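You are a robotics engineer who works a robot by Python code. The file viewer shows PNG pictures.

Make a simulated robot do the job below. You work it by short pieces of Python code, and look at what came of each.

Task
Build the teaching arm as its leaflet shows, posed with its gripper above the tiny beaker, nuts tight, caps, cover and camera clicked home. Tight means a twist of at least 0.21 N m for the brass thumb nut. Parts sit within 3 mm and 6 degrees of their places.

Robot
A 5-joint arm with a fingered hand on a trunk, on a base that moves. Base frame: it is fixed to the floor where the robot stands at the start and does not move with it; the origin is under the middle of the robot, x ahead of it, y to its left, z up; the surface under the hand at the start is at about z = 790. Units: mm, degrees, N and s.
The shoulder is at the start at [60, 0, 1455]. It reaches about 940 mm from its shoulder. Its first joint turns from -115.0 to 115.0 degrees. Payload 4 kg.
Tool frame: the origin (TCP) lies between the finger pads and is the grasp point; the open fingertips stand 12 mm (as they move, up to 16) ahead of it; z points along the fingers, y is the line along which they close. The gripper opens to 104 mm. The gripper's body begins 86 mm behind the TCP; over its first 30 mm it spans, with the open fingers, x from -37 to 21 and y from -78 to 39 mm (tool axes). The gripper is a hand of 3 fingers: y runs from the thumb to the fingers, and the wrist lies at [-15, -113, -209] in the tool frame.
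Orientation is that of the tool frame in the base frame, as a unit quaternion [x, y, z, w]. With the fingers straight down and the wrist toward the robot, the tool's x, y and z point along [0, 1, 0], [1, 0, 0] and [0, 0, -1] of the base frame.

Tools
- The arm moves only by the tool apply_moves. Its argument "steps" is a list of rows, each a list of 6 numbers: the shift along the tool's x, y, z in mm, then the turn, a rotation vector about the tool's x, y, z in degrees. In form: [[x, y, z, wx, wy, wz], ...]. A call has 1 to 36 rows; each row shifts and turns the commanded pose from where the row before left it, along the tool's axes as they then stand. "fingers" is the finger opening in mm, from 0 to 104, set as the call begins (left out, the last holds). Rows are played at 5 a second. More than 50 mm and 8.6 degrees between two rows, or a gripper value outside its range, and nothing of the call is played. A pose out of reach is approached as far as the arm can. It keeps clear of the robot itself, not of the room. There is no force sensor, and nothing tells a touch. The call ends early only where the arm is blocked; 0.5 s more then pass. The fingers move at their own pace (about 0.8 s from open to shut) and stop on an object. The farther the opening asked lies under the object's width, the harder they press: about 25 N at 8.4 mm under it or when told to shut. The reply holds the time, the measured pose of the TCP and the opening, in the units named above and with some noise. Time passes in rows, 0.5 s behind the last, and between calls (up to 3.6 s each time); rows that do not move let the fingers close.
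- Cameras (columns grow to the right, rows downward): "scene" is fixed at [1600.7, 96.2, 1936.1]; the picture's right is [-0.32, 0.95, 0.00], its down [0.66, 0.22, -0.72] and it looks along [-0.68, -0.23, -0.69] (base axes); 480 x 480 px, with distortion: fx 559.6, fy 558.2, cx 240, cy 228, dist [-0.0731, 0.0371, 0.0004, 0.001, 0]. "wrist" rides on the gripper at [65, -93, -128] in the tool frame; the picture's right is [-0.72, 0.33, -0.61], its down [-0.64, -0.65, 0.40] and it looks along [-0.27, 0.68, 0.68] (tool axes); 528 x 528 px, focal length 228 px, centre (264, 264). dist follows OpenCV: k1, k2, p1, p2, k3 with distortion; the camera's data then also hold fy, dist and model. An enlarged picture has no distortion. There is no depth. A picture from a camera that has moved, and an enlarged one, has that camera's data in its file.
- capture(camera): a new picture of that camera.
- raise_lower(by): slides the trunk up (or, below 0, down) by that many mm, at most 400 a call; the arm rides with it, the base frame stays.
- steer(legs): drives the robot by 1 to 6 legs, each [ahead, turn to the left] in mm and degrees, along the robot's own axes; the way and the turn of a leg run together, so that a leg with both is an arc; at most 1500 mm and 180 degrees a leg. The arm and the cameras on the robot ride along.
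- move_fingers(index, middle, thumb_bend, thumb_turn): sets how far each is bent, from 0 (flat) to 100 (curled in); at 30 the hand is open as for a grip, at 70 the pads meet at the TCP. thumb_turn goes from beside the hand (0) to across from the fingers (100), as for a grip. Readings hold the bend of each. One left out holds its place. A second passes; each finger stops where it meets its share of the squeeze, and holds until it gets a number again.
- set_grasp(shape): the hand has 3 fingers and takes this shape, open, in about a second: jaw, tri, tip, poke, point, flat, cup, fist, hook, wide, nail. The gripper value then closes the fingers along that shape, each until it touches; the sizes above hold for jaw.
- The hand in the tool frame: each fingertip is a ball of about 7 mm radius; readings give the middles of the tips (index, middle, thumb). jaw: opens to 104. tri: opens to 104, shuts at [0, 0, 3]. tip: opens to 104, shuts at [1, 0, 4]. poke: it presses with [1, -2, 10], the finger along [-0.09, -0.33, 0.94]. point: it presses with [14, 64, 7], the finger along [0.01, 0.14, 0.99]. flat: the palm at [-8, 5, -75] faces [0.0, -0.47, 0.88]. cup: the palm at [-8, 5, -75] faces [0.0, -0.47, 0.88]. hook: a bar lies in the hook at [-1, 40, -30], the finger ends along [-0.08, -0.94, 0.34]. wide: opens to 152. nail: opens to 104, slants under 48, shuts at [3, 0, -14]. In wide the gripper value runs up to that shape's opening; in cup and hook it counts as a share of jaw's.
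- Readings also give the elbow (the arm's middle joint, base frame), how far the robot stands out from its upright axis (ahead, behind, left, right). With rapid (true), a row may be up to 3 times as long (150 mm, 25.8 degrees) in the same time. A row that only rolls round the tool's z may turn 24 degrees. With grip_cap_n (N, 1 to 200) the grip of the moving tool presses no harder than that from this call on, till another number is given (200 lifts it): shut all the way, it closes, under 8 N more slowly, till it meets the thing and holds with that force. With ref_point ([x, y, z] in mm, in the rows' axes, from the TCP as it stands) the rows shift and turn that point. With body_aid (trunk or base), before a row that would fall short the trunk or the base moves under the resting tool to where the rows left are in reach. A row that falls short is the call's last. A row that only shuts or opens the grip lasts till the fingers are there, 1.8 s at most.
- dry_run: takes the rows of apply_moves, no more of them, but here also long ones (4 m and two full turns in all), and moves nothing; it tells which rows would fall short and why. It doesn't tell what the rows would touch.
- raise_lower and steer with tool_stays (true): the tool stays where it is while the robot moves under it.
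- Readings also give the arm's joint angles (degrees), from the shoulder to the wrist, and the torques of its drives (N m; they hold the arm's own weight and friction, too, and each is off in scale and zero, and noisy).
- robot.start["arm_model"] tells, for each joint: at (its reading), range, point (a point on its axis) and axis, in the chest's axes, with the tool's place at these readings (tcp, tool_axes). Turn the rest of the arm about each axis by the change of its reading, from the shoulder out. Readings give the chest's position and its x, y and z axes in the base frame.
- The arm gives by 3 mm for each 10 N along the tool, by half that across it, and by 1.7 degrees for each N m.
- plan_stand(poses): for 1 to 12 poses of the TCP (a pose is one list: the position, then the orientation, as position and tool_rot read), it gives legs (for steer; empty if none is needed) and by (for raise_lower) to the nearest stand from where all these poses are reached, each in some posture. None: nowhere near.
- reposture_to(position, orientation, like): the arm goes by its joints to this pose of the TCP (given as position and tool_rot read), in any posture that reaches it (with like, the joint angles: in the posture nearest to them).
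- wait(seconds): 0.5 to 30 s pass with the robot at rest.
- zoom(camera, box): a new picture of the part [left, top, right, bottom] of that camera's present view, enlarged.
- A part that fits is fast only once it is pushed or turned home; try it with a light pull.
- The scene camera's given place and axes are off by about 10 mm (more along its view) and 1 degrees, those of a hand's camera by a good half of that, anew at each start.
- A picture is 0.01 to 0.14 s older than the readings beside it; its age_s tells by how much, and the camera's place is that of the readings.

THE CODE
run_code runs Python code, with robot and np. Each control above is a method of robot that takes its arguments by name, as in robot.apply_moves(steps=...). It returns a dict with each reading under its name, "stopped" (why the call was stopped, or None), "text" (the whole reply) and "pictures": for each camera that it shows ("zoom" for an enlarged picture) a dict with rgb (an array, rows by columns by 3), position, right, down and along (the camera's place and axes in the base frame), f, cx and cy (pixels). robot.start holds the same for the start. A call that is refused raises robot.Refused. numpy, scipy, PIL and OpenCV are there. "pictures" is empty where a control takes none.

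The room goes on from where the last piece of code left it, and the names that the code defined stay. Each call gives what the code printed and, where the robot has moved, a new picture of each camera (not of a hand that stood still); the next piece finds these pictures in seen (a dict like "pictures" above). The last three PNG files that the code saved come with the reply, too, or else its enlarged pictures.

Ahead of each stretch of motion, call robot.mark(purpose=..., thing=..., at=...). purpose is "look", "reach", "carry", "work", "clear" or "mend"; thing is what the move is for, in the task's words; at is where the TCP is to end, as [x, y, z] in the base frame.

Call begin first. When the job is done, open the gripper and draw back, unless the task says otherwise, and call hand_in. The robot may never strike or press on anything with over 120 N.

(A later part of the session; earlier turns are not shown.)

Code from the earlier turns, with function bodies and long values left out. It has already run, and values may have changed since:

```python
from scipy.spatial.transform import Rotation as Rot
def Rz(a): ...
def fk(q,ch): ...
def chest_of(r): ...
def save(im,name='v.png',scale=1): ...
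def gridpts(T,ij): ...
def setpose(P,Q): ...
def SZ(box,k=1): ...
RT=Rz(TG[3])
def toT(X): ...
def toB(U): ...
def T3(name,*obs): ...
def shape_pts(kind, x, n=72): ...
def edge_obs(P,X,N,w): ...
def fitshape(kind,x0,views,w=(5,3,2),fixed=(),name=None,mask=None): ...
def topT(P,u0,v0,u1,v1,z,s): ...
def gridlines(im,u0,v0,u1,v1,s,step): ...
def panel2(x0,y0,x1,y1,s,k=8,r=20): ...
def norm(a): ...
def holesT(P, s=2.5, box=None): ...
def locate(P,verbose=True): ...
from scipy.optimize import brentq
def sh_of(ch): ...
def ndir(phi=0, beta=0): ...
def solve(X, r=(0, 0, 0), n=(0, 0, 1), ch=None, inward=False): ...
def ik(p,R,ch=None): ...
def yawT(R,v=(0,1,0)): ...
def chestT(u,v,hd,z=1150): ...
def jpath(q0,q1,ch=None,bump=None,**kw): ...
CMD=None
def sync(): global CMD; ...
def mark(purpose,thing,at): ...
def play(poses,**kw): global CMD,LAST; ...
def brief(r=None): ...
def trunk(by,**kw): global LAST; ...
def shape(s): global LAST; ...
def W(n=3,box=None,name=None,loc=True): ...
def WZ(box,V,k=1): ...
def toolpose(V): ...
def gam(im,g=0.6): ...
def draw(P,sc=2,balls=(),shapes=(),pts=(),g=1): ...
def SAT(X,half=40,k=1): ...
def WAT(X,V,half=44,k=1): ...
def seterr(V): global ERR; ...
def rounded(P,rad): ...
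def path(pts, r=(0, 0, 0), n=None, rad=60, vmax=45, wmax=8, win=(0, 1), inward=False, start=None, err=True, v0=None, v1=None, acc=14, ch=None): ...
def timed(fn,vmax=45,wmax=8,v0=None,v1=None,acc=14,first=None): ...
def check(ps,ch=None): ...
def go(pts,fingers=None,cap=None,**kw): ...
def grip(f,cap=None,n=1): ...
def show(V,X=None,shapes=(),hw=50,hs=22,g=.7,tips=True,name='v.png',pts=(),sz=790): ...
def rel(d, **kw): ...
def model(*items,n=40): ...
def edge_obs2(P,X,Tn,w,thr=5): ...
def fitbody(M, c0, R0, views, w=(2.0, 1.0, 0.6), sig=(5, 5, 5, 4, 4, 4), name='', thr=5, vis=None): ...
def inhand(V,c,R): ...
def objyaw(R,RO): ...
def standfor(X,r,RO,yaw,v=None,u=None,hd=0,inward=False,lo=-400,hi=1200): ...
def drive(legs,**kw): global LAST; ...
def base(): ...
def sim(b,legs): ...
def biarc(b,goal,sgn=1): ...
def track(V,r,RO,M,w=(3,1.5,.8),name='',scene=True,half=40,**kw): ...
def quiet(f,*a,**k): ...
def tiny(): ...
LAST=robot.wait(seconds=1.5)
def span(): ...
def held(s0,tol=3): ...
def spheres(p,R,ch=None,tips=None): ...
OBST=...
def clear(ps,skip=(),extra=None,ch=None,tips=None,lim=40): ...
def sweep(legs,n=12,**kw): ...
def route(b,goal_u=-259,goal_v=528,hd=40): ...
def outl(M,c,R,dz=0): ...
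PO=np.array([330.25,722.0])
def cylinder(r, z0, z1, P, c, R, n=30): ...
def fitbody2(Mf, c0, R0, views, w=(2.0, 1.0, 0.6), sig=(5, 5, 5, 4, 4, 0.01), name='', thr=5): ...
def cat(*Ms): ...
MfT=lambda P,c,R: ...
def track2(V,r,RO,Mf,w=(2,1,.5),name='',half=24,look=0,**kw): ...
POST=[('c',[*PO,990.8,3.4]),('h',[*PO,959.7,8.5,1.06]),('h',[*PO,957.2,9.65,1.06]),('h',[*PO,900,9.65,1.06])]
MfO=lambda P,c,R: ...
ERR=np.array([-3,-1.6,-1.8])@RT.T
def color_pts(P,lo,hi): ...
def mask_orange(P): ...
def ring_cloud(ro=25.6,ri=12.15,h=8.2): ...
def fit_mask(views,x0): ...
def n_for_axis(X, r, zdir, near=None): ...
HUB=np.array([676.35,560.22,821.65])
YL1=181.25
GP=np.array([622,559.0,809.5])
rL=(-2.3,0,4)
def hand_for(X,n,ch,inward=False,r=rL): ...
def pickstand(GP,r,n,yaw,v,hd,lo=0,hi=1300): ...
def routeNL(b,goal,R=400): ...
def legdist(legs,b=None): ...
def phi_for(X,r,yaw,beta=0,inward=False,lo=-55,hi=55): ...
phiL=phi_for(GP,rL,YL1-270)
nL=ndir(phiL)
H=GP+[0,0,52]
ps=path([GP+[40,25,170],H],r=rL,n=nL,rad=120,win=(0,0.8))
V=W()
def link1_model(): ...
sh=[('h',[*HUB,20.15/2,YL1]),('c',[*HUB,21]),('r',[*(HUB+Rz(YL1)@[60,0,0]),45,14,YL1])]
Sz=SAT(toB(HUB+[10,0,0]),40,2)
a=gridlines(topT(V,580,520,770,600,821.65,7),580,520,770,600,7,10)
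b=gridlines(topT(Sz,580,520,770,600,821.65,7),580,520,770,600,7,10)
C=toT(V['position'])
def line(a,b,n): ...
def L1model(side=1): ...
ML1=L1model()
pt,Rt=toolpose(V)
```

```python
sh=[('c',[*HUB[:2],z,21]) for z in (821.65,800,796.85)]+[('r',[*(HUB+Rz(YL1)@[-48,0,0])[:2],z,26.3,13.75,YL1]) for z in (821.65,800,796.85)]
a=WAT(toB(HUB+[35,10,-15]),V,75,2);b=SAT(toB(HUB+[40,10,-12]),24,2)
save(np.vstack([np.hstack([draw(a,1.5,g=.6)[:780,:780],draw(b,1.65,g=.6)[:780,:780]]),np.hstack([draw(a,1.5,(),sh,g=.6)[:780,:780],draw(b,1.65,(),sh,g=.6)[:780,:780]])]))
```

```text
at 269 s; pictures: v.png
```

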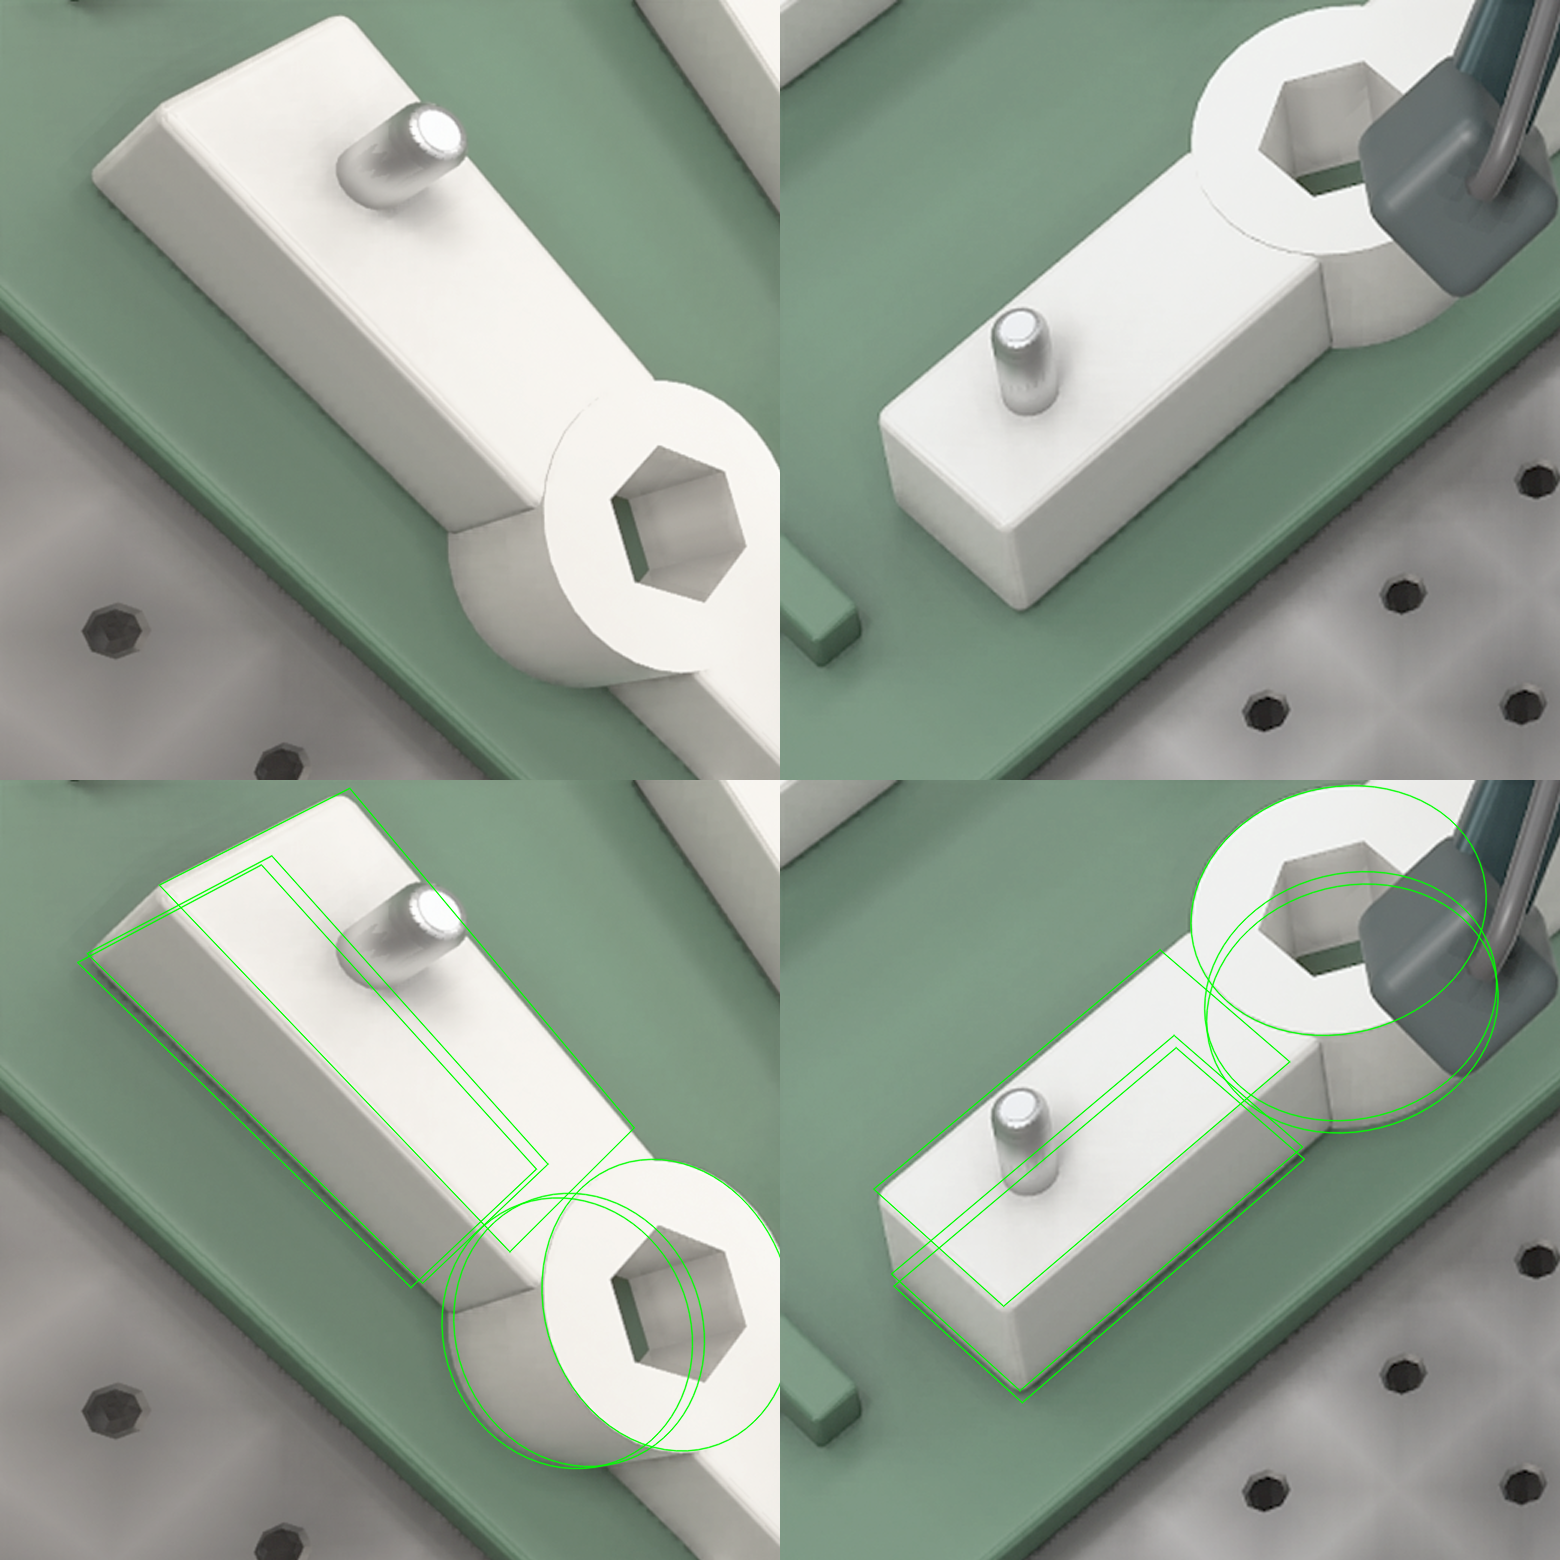

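```python
rel([-0.3,-2.6,-53.0],r=rL,vmax=20);brief()
V=W();pt,Rt=toolpose(V);print('tips',[toT(pt+Rt@np.array(t)) for t in LAST['fingertips']])
show(V,GP+[10,0,5],[('c',[*HUB,21])],hw=100,hs=30);
```

```text
t 270 T [625.64 557.39 812.5 ] gap 47.9 q [107.1  56.8  93.5 -11.  -29.1] yawT -88.4 tips [[6.1, 30.7, 4.0], [-11.4, 31.3, 4.4], [0.4, -32.2, 3.4]] bend [52.0, 51.0, 52.0, 100.0]
   meas-cmd (T) [-2.25 -2.28  0.89] rot [0.09 0.1  0.32] tq [ -0.65 -28.31  -3.51  -0.48   0.04]
locate n 22 rms 1.28 shift(T) [-1.89  1.16  0.68] rot [0.66 0.5  0.51]
tips [array([630.9 , 526.69, 808.85]), array([614.18, 525.68, 813.95]), array([623.84, 589.44, 810.27])]
at 270 s; pictures: scene, wrist, v.png
```

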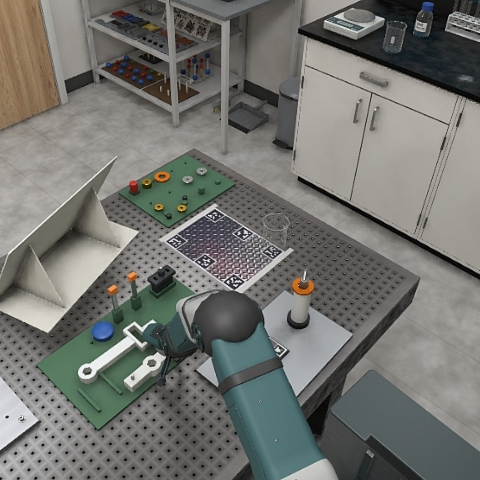

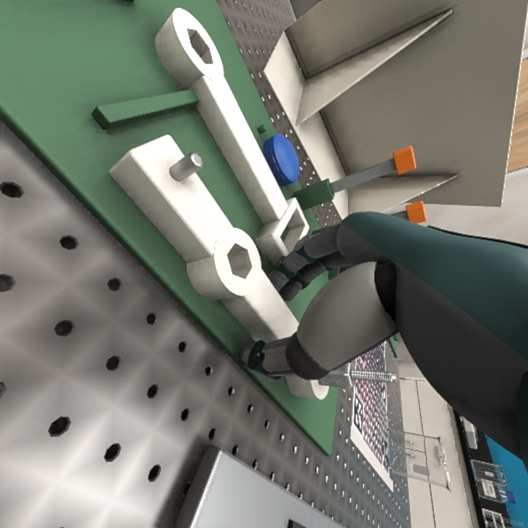

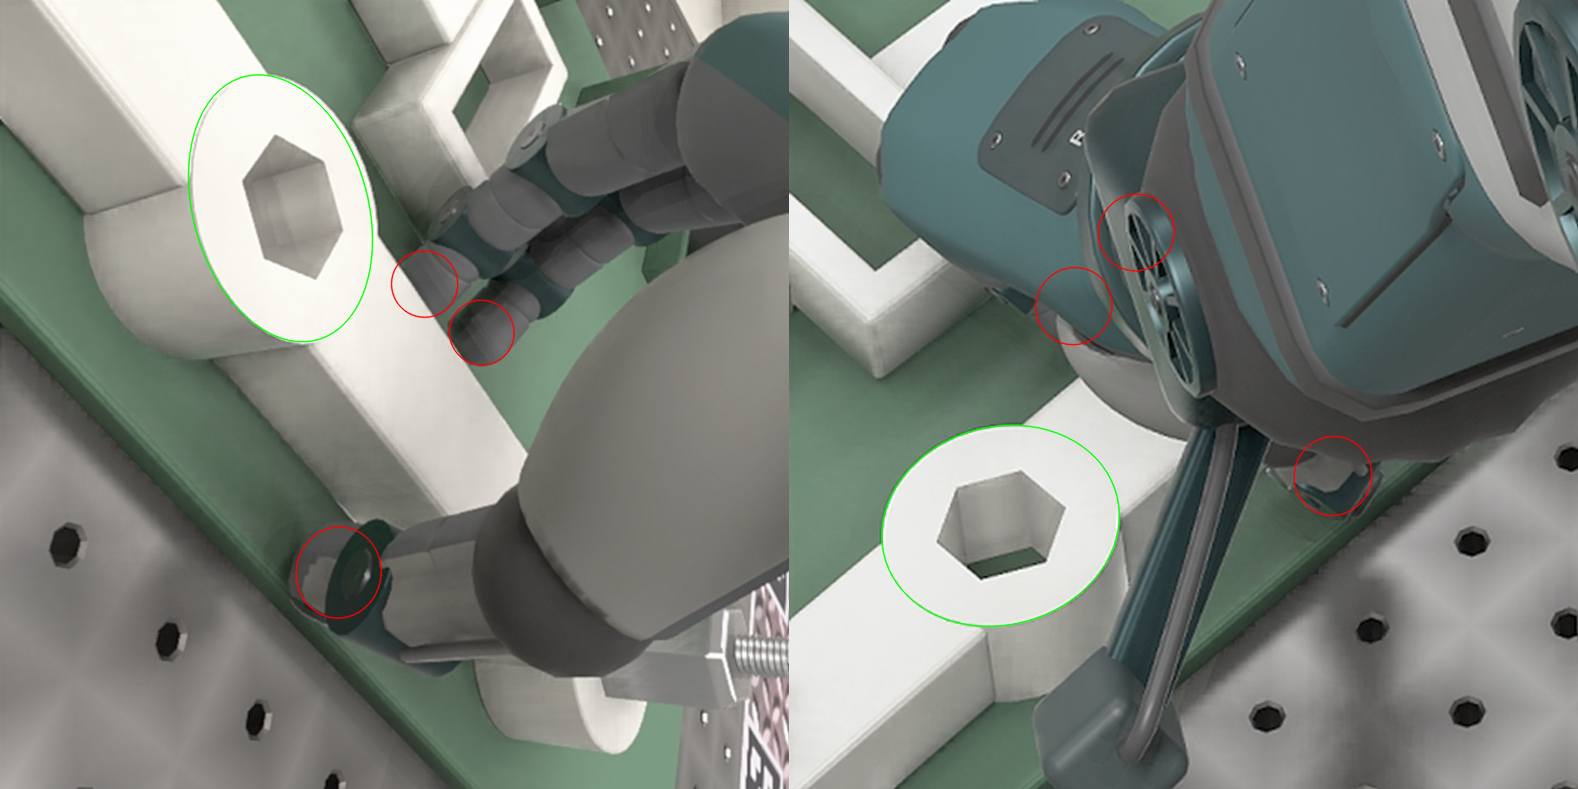

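```python
grip(0,15);brief();s0=span();print(s0)
V=W(loc=False);V0=V
c,R=fitbody(ML1,HUB,Rz(YL1),[V],name='link1 (raw cam)',w=(4,2,1,.6),sig=(5,5,5,2,2,2));r1,RO1=inhand(V,c,R);print(r1,RO1[:,2]*57.3)
mark('carry','upper link (link 1)',toB([356,770,950]))
rel([0,0,40],r=rL,vmax=15);brief();held(s0)
V=W(loc=False)
c,R,r1,RO1=track(V,r1,RO1,ML1,scene=False,name='lifted')
show(V,c+[-20,0,-10],[('h',[*c,10.07,np.degrees(np.arctan2(R[1,0],R[0,0]))]),('c',[*c,21])],hw=120,hs=40);
```

```text
t 272 T [626.4 557.4 813.4] gap 24.5 q [107.1  56.7  93.5 -11.1 -29. ] yawT -88.4 tips [[5.6, 19.6, 4.8], [-9.6, 17.8, 4.5], [-0.2, -24.6, 2.8]] bend [60.0, 62.0, 58.0, 100.0]
   meas-cmd (T) [-1.49 -2.28  1.79] rot [-0.06  0.18  0.23] tq [ -0.43 -24.51  -2.03   0.26   0.  ]
44.2
link1 (raw cam) c [676.96 561.07 820.57] yaw -178.54 tilt(u,v) of its z [ 0.35 -0.31] inl 120 / 159 med 0.07
[ 45.32  -3.31 -23.11] [-17.72   0.52 -54.49]
t 273 T [626.6  558.68 851.6 ] gap 19.5 q [107.1  51.4  95.9  -7.8 -29.1] yawT -88.5 tips [[6.6, 13.3, 4.2], [-10.9, 15.9, 3.0], [-0.1, -22.7, 3.3]] bend [63.0, 64.0, 59.0, 100.0]
   meas-cmd (T) [-1.28 -0.99 -0.01] rot [0.16 0.23 0.2 ] tq [ -0.15 -29.5   -4.81  -0.82  -0.03]
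Traceback (most recent call last):
  File "code100", line 5, in <module>
    rel([0,0,40],r=rL,vmax=15);brief();held(s0)
                                       ~~~~^^^^
  File "code47", line 5, in held
    if abs(span()-s0)>tol: tiny();raise Exception('grip changed: %.1f -> %.1f'%(s0,span()))
                                  ^^^^^^^^^^^^^^^^^^^^^^^^^^^^^^^^^^^^^^^^^^^^^^^^^^^^^^^^^
Exception: grip changed: 44.2 -> 36.0
at 273 s; pictures: scene, wrist, none.png
```

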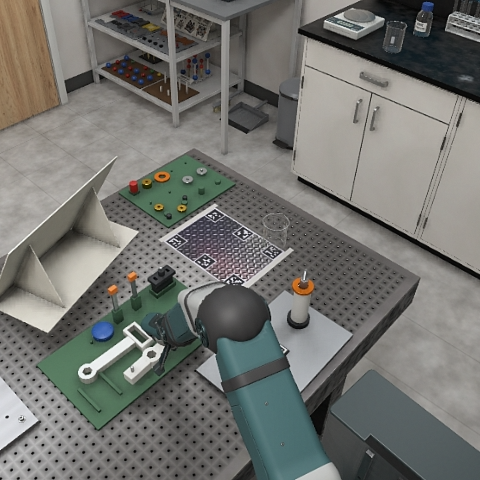

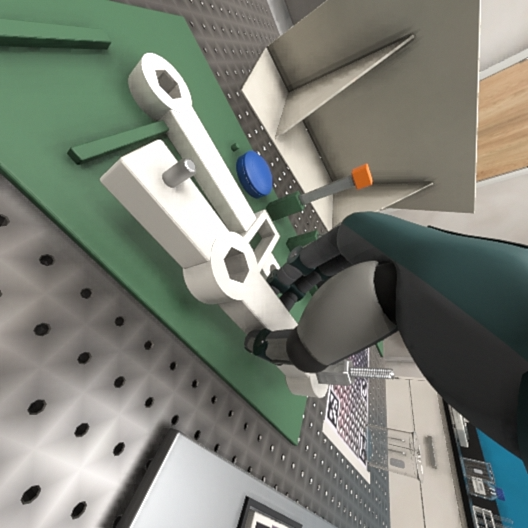

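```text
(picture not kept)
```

```python
s0=span()
V=W(loc=False)
c,R,r1,RO1=track(V,r1,RO1,ML1,scene=False,name='lifted',w=(6,4,2,1,.6))
def L1outl(c,R):
    t=np.linspace(0,2*np.pi,60);h=np.radians(30+60*np.arange(6))
    S=[np.c_[21*np.cos(t),21*np.sin(t),0*t],np.c_[11.63*np.cos(h),11.63*np.sin(h),0*h],np.array([[-74.2,-13.5,0],[129,-13.5,0],[129,13.5,0],[-74.2,13.5,0]]),np.array([[129.3,0,0],[129.3,0,57.8]]),np.array([[-57.7,0,0],[-57.7,0,15.8]])]
    return [('x',toB(c+s@R.T)) for s in S]
show(V,c+[-20,0,-10],L1outl(c,R),hw=150,hs=45);
```

```text
lifted c [676.85 564.26 860.49] yaw -177.39 tilt(u,v) of its z [-0.06 -1.56] inl 109 / 159 med 0.06
   in hand [ 45.6   -4.73 -22.94] up [-18.25   1.49 -54.3 ] moved [ 0.28 -1.43  0.18]
at 273 s; pictures: v.png
```

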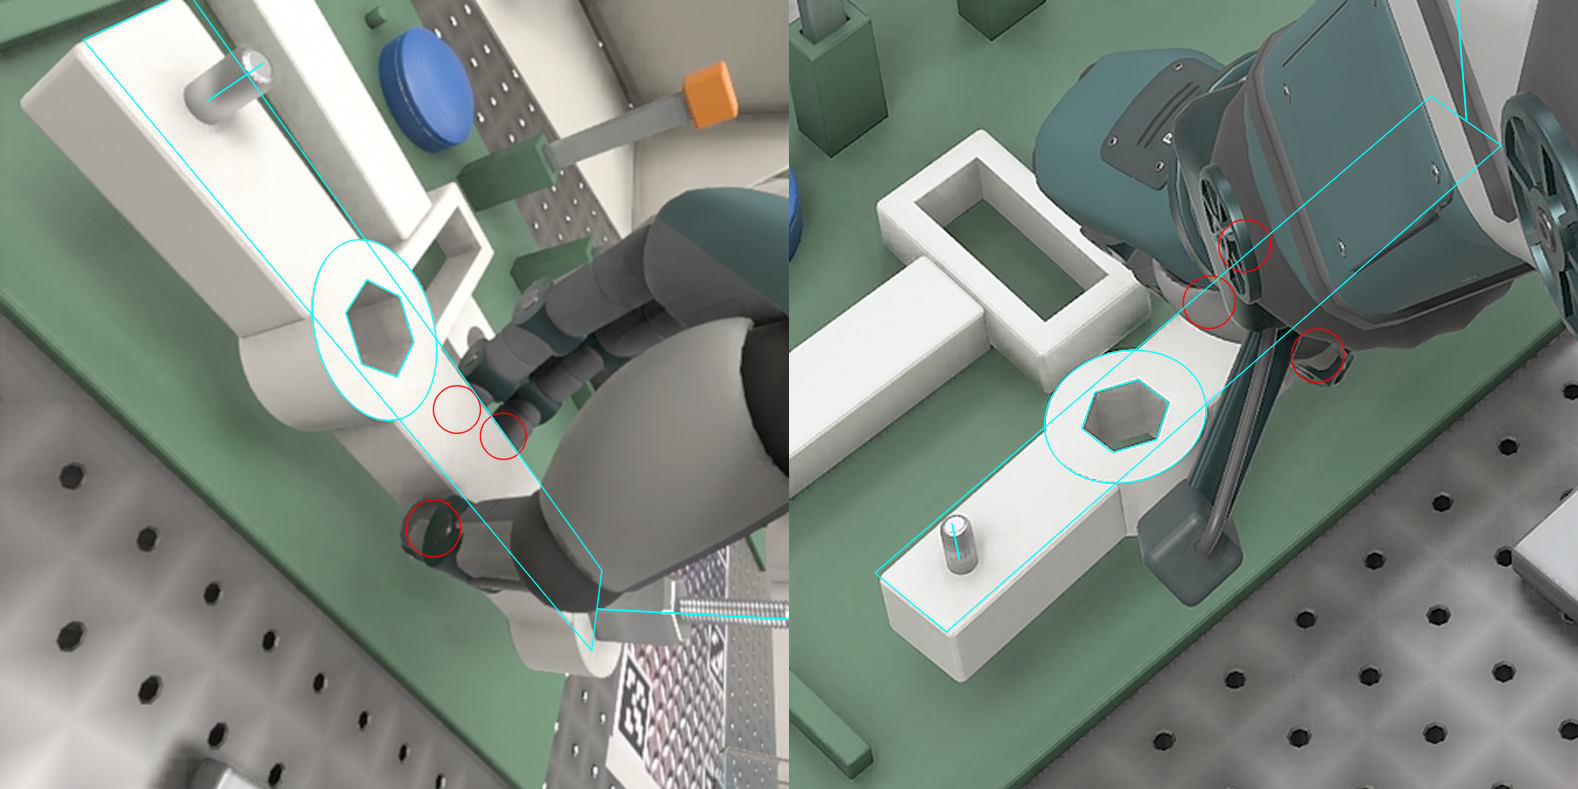

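```python
def vline(x,y,r,z0,z1,P,c,R,n=14):
    X,T=cylinder(r,z0,z1,P,c+R@[x,y,0],R,n);return X+[x,y,0],T
def Mf1(P,c,R): return cat(ML1,vline(129.3,0,3.9,30,56,P,c,R),vline(0,0,21,-22,-2,P,c,R,10))
c,R=fitbody2(Mf1,c,R,[V],sig=(3,3,3,3,3,3),name='with stud',w=(1.5,1,.6));r1,RO1=inhand(V,c,R);print(r1,RO1[:,2]*57.3)
def link1_spheres(r,RO):
    S=[[x,0,-12,17] for x in range(-62,130,16)]+[[0,0,-12,24],[129,0,-12,22],[129,0,20,12],[129,0,50,8],[-58,0,10,7]]
    S=np.array(S,float);return np.c_[r+S[:,:3]@RO.T,S[:,3]]
OBST.pop('elbowpost',None)
OBST['l2a']=(791,467,797,818,22);OBST['l2b']=(640,470,797,818,40)
EX=link1_spheres(r1,RO1)
uP=standfor([*PO,962],r1,RO1,61.06,v=1160,hd=0,inward=True,lo=-400,hi=300);chP=chestT(uP,1160,0);print('place u',uP)
qP=ik(*solve(toB([*PO,1032]),r1,-RO1[:,2],chP,True),chP);print(qP, ik(*solve(toB([*PO,962]),r1,-RO1[:,2],chP,True),chP))
q0=ik(*CMD);ch=chest_of(LAST)
def sm(s,a,b): w=np.clip((s-a)/(b-a),0,1);return w*w*(3-2*w)
def lin(s,a,b): return np.clip((s-a)/(b-a),0,1)
def fn(s):
    w=np.array([sm(s,.05,1),s,s,0,0.]);w[3]=w[4]=s
    q=q0+(qP-q0)*w+np.array([0,-14,0,0,0])*4*s*(1-s)*(1-s)*1.7
    return fk(q,ch)
ps=timed(fn,vmax=42,wmax=7.5,first=CMD,acc=8);check(ps);clear(ps,extra=EX,lim=80)
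for p,R_ in ps[::2]:
    Rb=RT.T@R_@RO1;lo=min(toT(p+EX[:,:3]@R_.T)[:,2]-EX[:,3])
    print(toT(p).round(0),'link pitch %.0f roll %.0f low %.0f'%(np.degrees(np.arcsin(Rb[2,0])),np.degrees(np.arcsin(Rb[2,1])),lo))
tiny()
```

```text
with stud c [676.82 564.13 860.39] yaw -177.48 tilt(u,v) [-0.26 -1.31] inl 141 / 155 med 0.07
[ 45.59  -4.61 -22.83] [-18.44   1.23 -54.25]
place u -14.300229540475879
[ 52.48  50.85  63.1  108.05 151.27] [ 52.48  56.35  64.8  100.85 151.27]
rows 28 q range [ 52.47  37.04  63.12  -8.19 -28.83] [107.18  51.24  96.23 108.05 151.27] ok
clear {'l2a': (79, 1, 35), 'l2b': (38, 0, 10)}
[628. 560. 852.] link pitch -0 roll -1 low 823
[628. 552. 873.] link pitch -3 roll -0 low 842
[631. 539. 920.] link pitch -9 roll 1 low 880
[662. 523. 974.] link pitch -19 roll 0 low 921
[ 725.  513. 1010.] link pitch -28 roll -6 low 946
[ 806.  512. 1024.] link pitch -33 roll -16 low 957
[ 888.  524. 1025.] link pitch -30 roll -26 low 961
[ 966.  548. 1018.] link pitch -24 roll -34 low 963
[1039.  586. 1006.] link pitch -14 roll -38 low 964
[1099.  633.  995.] link pitch -4 roll -35 low 966
[1134.  677.  991.] link pitch 3 roll -26 low 961
[1148.  711.  997.] link pitch 5 roll -15 low 964
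[1146.  730. 1011.] link pitch 3 roll -6 low 980
[1141.  735. 1021.] link pitch 1 roll -1 low 992
[1139.  737. 1026.] link pitch 0 roll -0 low 997
at 273 s; pictures: none.png
```

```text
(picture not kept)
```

```python
play(ps);brief();held(s0)
V=W();pt,Rt=seterr(V)
c=toT(pt+Rt@r1);R=RT.T@Rt@RO1
c,R=fitbody2(Mf1,c,R,[V],sig=(3,3,3,3,3,3),name='after flip',w=(4,2,1,.6));r1b,RO1b=inhand(V,c,R);print(r1b,RO1b[:,2]*57.3,r1b-r1)
save(draw(V,.6,(),L1outl(c,R),g=.8))
```

```text
t 279 T [1138.14  735.52 1024.7 ] gap 19.5 q [ 52.6  51.3  62.3 108.6 150.8] yawT 146.3 tips [[5.2, 13.7, 5.7], [-11.0, 14.8, 2.5], [-0.1, -22.7, 3.3]] bend [64.0, 64.0, 58.0, 100.0]
   meas-cmd (T) [-0.51 -1.22 -0.98] rot [ 0.34 -0.11  0.29] tq [ -0.59 -30.23  -5.67   0.87   0.  ]
locate n 124 rms 0.21 shift(T) [-3.48 -3.43 -1.47] rot [-0.07  0.17 -0.06]
true T [1133.85  732.27 1025.79] ERR(T) [-4.8  -4.47  0.11] rot err(T) [ 0.49 -0.06  0.27]
after flip c [1108.8   688.24 1031.5 ] yaw 56.84 tilt(u,v) [-0.17 -1.59] inl 140 / 157 med 0.08
[ 45.8   -3.49 -22.11] [-17.53   0.71 -54.56] [0.21 1.12 0.71]
at 279 s; pictures: scene, wrist, v.png
```

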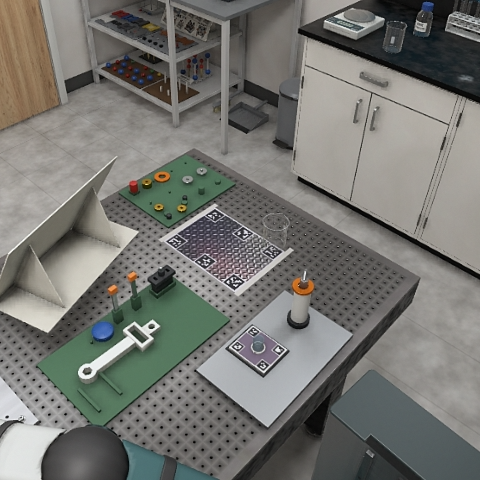

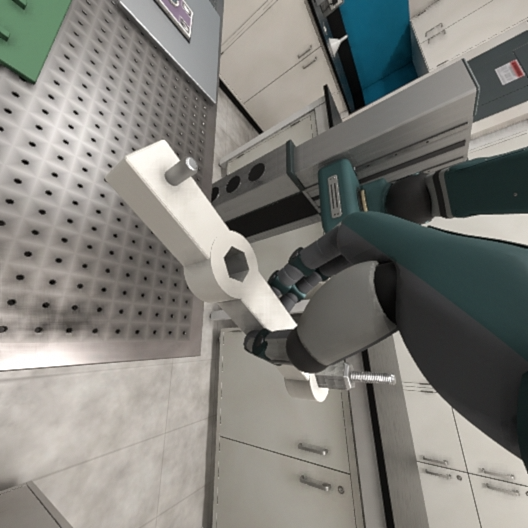

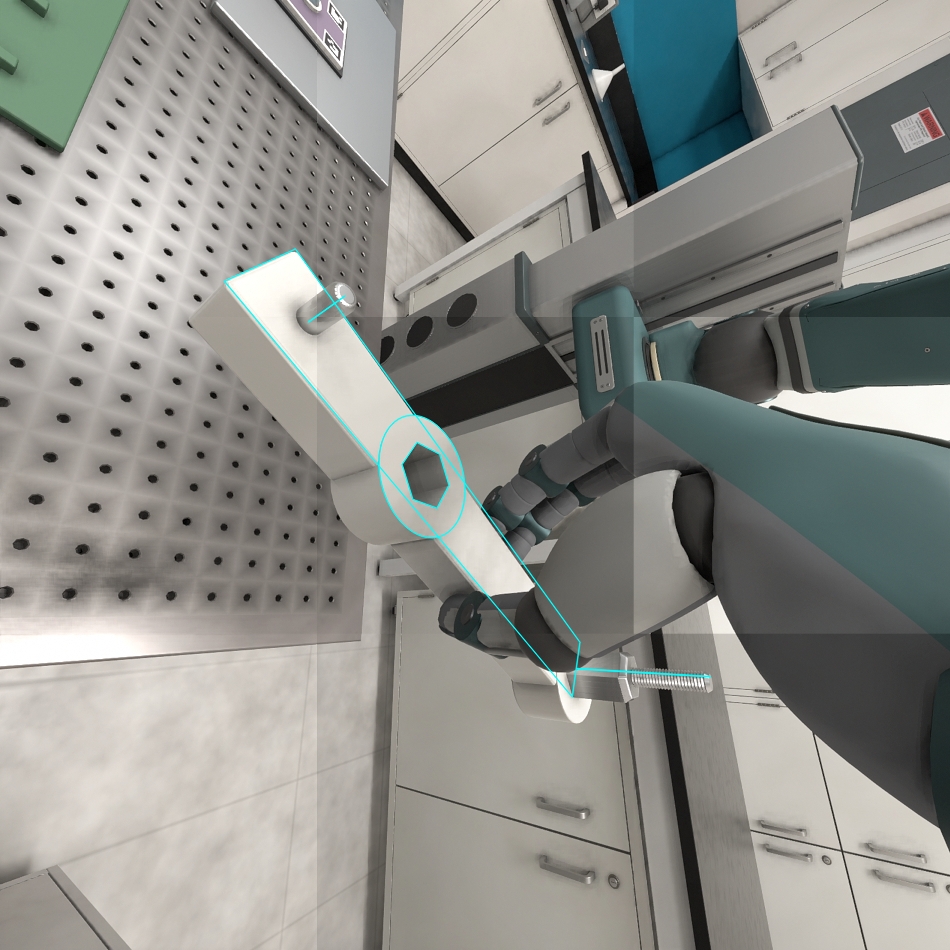

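```python
r1,RO1=r1b,RO1b
uP=standfor(np.r_[PO,962]-ERR@RT,r1,RO1,61.06-0.27,v=1160,hd=0,inward=True,lo=-400,hi=300);print(uP)
b=base();legs=biarc(b,np.array([uP,1160,0]),-1);print(legs)
sweep(legs,extra=link1_spheres(r1,RO1));legdist(legs)
b=drive(legs);brief();held(s0)
V=W();pt,Rt=seterr(V)
c=toT(pt+Rt@r1);R=RT.T@Rt@RO1
Sz=SAT(toB(c),45,2)
c,R=fitbody2(Mf1,c,R,[V],sig=(3,3,3,3,3,3),name='at post',w=(3,2,1,.6));r1b,RO1b=inhand(V,c,R);print(r1b,RO1b[:,2]*57.3,r1b-r1)
show(V,c+[0,0,-30],L1outl(c,R)+POST,hw=150,hs=50);
```

```text
-14.139133988404895
[[np.float64(-407.6537136648065), np.float64(5.187456856274136)], [np.float64(-407.6537136648065), np.float64(-1.2802004167555094)]]
sweep clearance 5 at [ -14.14 1160.      0.  ] end [ -14.14 1160.      0.  ]
min dist to leg 377, to table edge 284
base [ -17.8  1167.04   -1.21] stopped None
t 284 T [ 339.87  766.64 1024.8 ] gap 19.4 q [ 52.5  51.4  62.2 108.6 151.1] yawT 149.0 tips [[6.2, 13.6, 5.1], [-11.0, 14.8, 2.5], [-0.1, -22.7, 3.3]] bend [64.0, 64.0, 58.0, 100.0]
   meas-cmd (T) [0. 0. 0.] rot [0. 0. 0.] tq [ -0.54 -30.76  -5.69   0.9    0.04]
locate n 71 rms 0.34 shift(T) [ 0.35 -4.68 -1.25] rot [ 0.12  0.19 -0.02]
true T [ 339.46  762.27 1024.99] ERR(T) [-0.42 -4.37  0.19] rot err(T) [0.08 0.27 0.06]
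at post c [ 317.35  716.44 1031.  ] yaw 61.34 tilt(u,v) [ 0.06 -0.49] inl 138 / 156 med 0.07
[ 45.92  -4.41 -22.29] [-18.27   1.35 -54.31] [ 0.12 -0.92 -0.17]
at 284 s; pictures: scene, wrist, v.png
```

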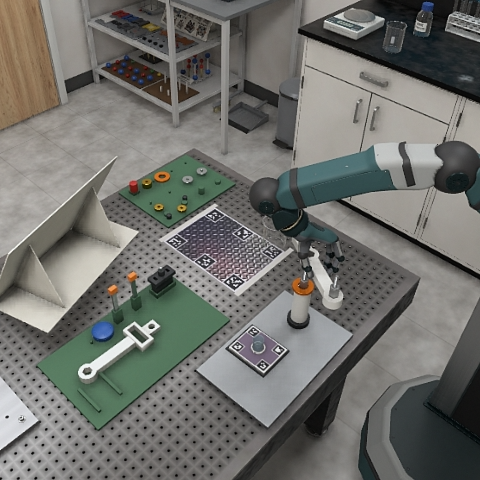

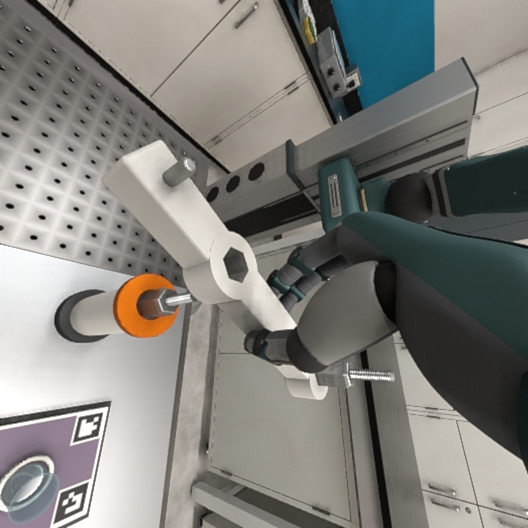

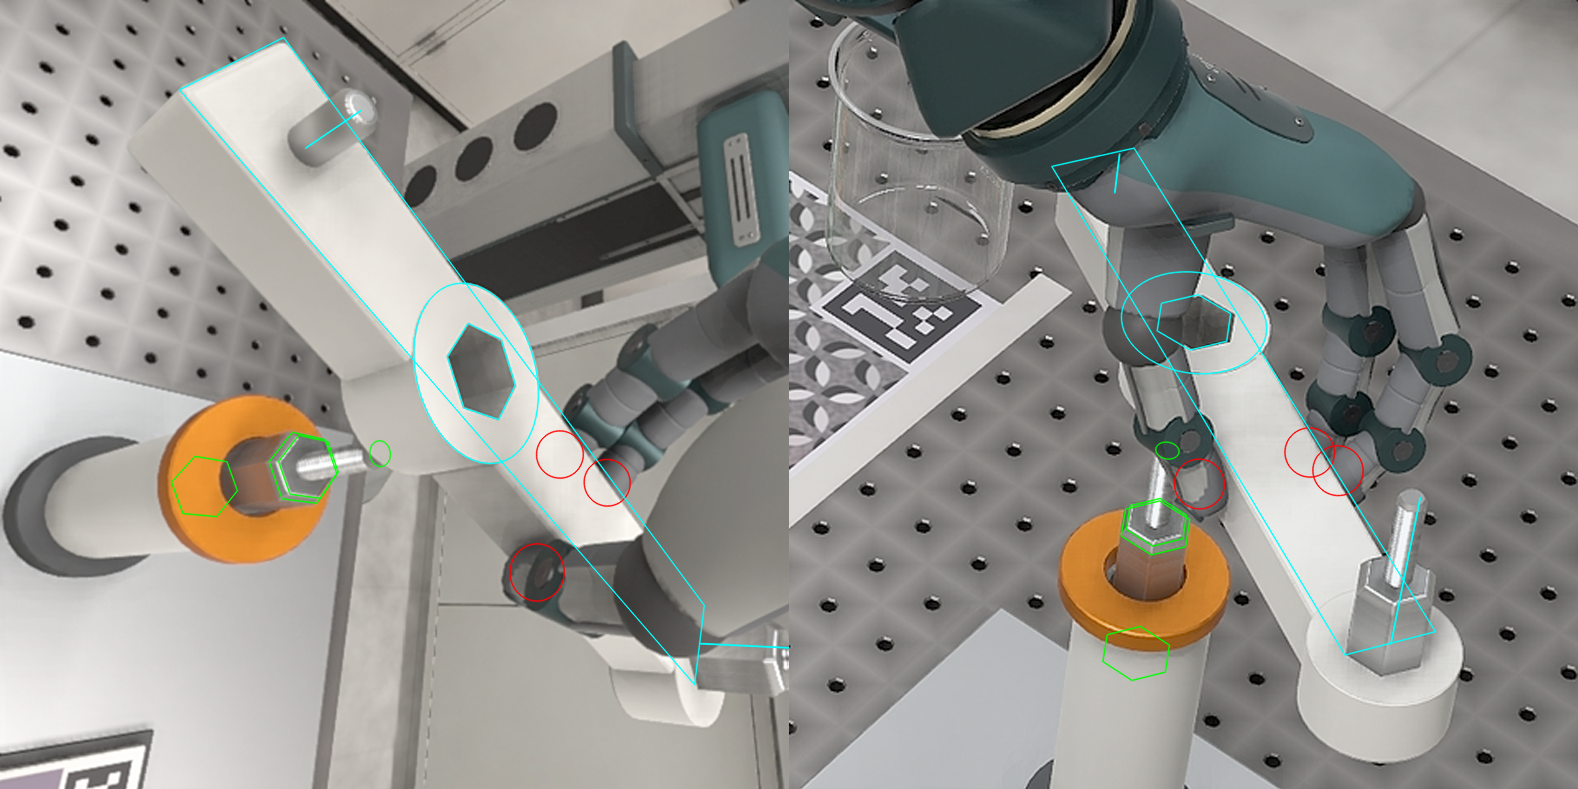

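```python
def arc(x,y,z,r,a0,a1,n):
    t=np.radians(np.linspace(a0,a1,n));return np.c_[x+r*np.cos(t),y+r*np.sin(t),z+0*t],np.c_[-np.sin(t),np.cos(t),0*t]
def Mf1b(P,c,R):
    if P['f']>1200 and toT(P['position'])[2]>1800:
        return cat(link1_model(),arc(129.3,0,0,21,-130,130,40),vline(129.3,0,3.9,34,54,P,c,R),vline(129.3,0,21,-21,-2,P,c,R,10),line([22,13.6,-.4],[108,13.6,-.4],30))
    return Mf1(P,c,R)
Sz=SAT(toB(c+R@[65,0,0]),36,2)
c2,R2=fitbody2(Mf1b,c,R,[V,Sz],sig=(3,3,3,3,3,3),name='both',w=(4,3,2,1,.6));print(inhand(V,c2,R2))
Wz=WAT(toB(c2+R2@[129,0,20]),V,70,2)
def L1outl(c,R):
    t=np.linspace(0,2*np.pi,60);h=np.radians(30+60*np.arange(6));ci=np.c_[np.cos(t),np.sin(t),0*t]
    S=[21*ci,21*ci+[129.3,0,0],4*ci+[129.3,0,57.8],4*ci+[-57.7,0,15.8],np.c_[11.63*np.cos(h),11.63*np.sin(h),0*h],np.array([[-74.2,-13.5,0],[129,-13.5,0],[129,13.5,0],[-74.2,13.5,0]]),np.array([[129.3,0,0],[129.3,0,57.8]])]
    return [('x',toB(c+s@R.T)) for s in S]
save(np.hstack([draw(Wz,1.5,(),L1outl(c2,R2),g=.8)[:790,:790],draw(Sz,1.65,(),L1outl(c2,R2)+POST,g=.8)[:790,:790]]))
```

```text
both c [ 317.22  716.63 1030.8 ] yaw 60.37 tilt(u,v) [ 0.22 -0.69] inl 207 / 286 med 0.09
(array([ 45.9 ,  -4.21, -22.07]), array([[-0.95,  0.03, -0.32],
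       [ 0.02,  1.  ,  0.02],
       [ 0.32,  0.01, -0.95]]))
at 284 s; pictures: v.png
```

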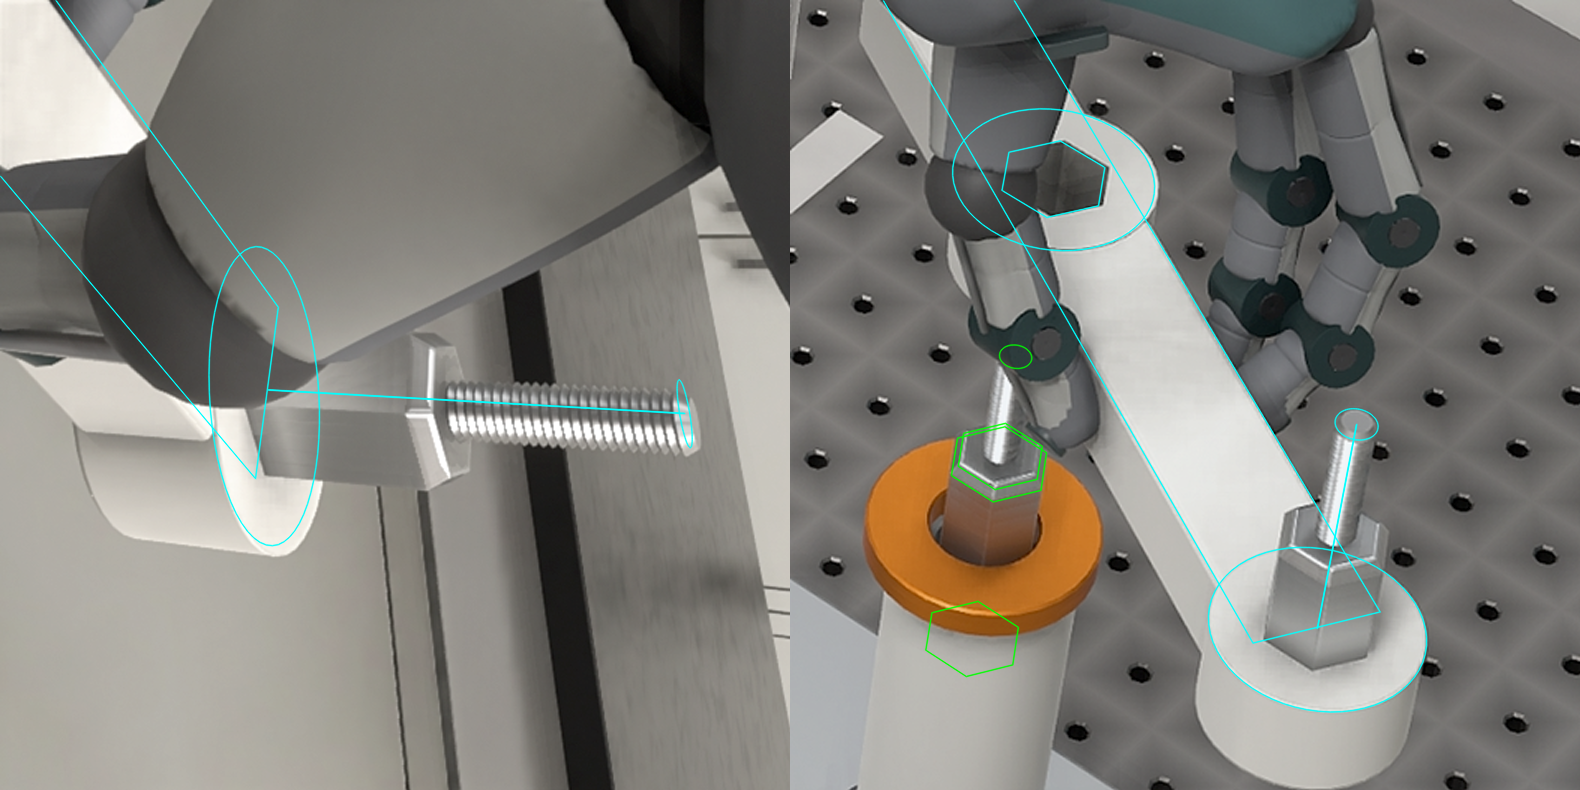

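```python
r1,RO1=inhand(V,c2,R2);pt,Rt=toolpose(V)
# level it in the true frame: allow for the measured rotation error
dR=Rt@CMD[1].T
def n_level(RO,dR=np.eye(3),Rc=None):
    # tool direction that must point down (commanded) for the body to stand truly upright
    Rc=CMD[1] if Rc is None else Rc
    up_true=dR@Rc@RO[:,2]          # body's z now, true
    fix=Rot.align_vectors([[0,0,1]],[up_true])[0].as_matrix()
    return (fix@Rc).T@[0,0,-1.]
n1=n_level(RO1,dR);print(n1,-RO1[:,2])
ps=path([[*PO,1024],[*PO,988]],r=r1,n=n1,inward=True,rad=8,vmax=14,win=(0,.4));check(ps)
print('yaw',objyaw(dR@ps[-1][1],RO1))
play(ps);brief();held(s0)
V=W();pt,Rt=seterr(V)
c=toT(pt+Rt@r1);R=RT.T@Rt@RO1
Sz=SAT(toB(c+R@[65,0,0]),36,2)
c,R=fitbody2(Mf1b,c,R,[V,Sz],sig=(3,3,3,3,3,3),name='both',w=(2,1,.6))
show(V,c+[0,0,-15],L1outl(c,R)+POST,hw=70,hs=18,tips=False);
```

```text
[ 0.32 -0.01  0.95] [ 0.32 -0.02  0.95]
rows 5 q range [ 50.93  51.32  62.3  103.53 151.08] [ 52.49  54.44  63.57 108.6  151.3 ] ok
yaw 61.85178918924324
t 286 T [351.28 773.75 983.2 ] gap 19.4 q [ 50.9  54.4  63.7 103.5 151.2] yawT 150.6 tips [[6.2, 13.6, 5.1], [-11.0, 14.8, 2.5], [0.7, -23.2, 2.8]] bend [64.0, 65.0, 58.0, 100.0]
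   meas-cmd (T) [-0.53  1.28  1.62] rot [ 0.   -0.07  0.16] tq [  0.15 -31.97  -5.17   0.72  -0.04]
locate n 69 rms 0.27 shift(T) [-0.03 -4.44 -1.39] rot [0.05 0.08 0.09]
true T [351.33 769.99 981.87] ERR(T) [-0.49 -2.48  0.29] rot err(T) [0.   0.19 0.11]
both c [328.78 724.25 986.61] yaw 61.63 tilt(u,v) [-0.39  0.41] inl 134 / 215 med 0.14
at 285 s; pictures: scene, wrist, v.png
```

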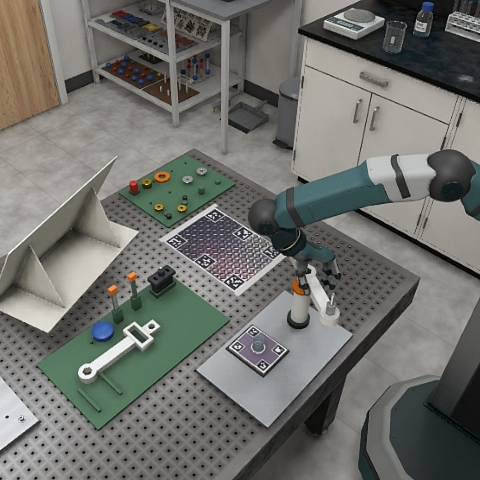

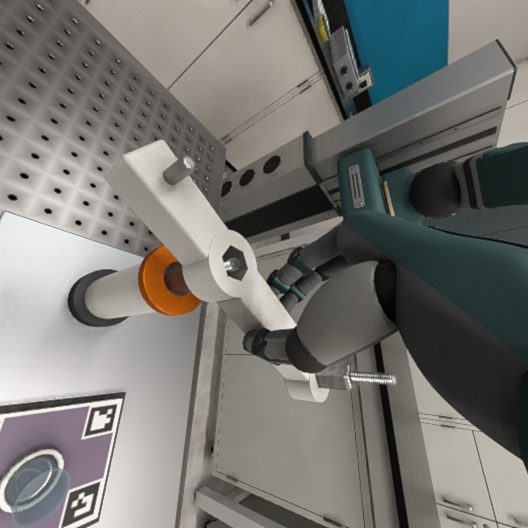

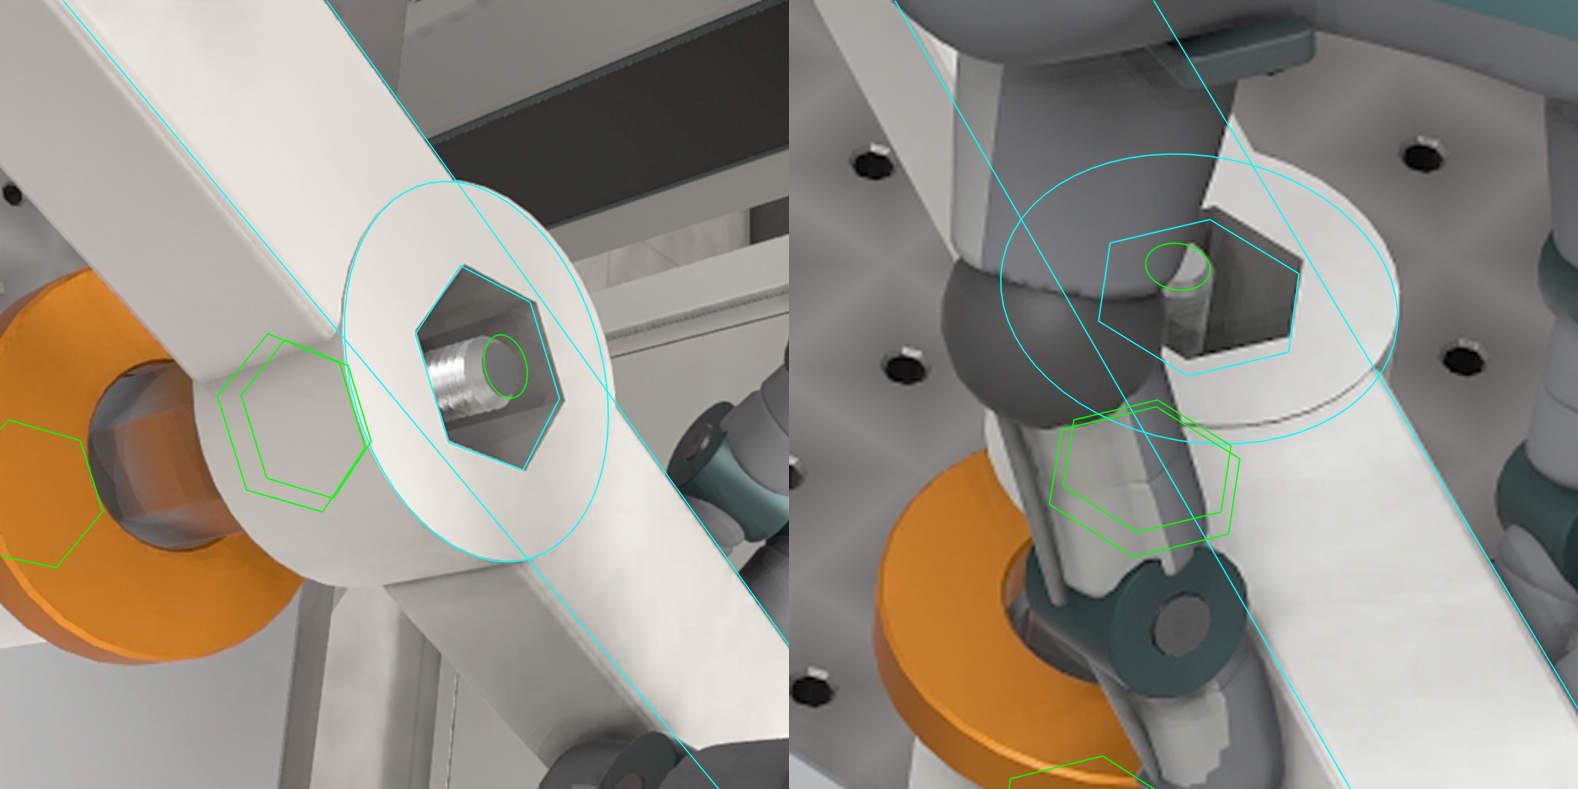

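```python
def Mf1c(P,c,R):
    if toT(P['position'])[2]>1800:
        h=model(('h',[0,0,0,20.15/2,0]),n=48);k=h[0][:,1]>-2
        return cat((h[0][k],h[1][k]),arc(0,0,0,21,0,135,30),arc(129.3,0,0,21,-130,130,40),vline(129.3,0,3.9,34,54,P,c,R),vline(129.3,0,21,-21,-2,P,c,R,10),line([22,13.6,-.4],[108,13.6,-.4],30),arc(129.3,0,57.8,3.6,0,360,16))
    return cat(Mf1(P,c,R),arc(129.3,0,0,21,-140,-40,12))
cw,Rw=fitbody2(Mf1c,toT(pt+Rt@r1),RT.T@Rt@RO1,[V],sig=(3,3,3,3,3,3),name='wrist',w=(4,3,2,1,.6))
cs,Rs=fitbody2(Mf1c,cw,Rw,[Sz],sig=(1,1,1,1,1,1),name='scene',w=(4,3,2,1,.6))
c,R=fitbody2(Mf1c,(cw+cs)/2,Rs,[V,Sz],sig=(3,3,3,3,3,3),name='both',w=(3,2,1,.6));print(inhand(V,c,R)[0]-r1)
a=WAT(toB(c+R@[30,0,0]),V,170,2)
save(np.hstack([draw(a,1.5,(),L1outl(c,R)+POST,g=.8)[:790,:790],draw(Sz,1.65,(),L1outl(c,R)+POST,g=.8)[:790,:790]]))
```

```text
wrist c [328.96 723.94 987.33] yaw 61.38 tilt(u,v) [ 0.01 -0.89] inl 142 / 159 med 0.08
scene c [327.5  723.38 987.13] yaw 60.03 tilt(u,v) [ 0.02 -1.18] inl 130 / 165 med 0.10
both c [328.95 723.78 987.4 ] yaw 60.25 tilt(u,v) [-0.45 -1.5 ] inl 217 / 299 med 0.10
[0.93 1.11 0.52]
at 285 s; pictures: v.png
```

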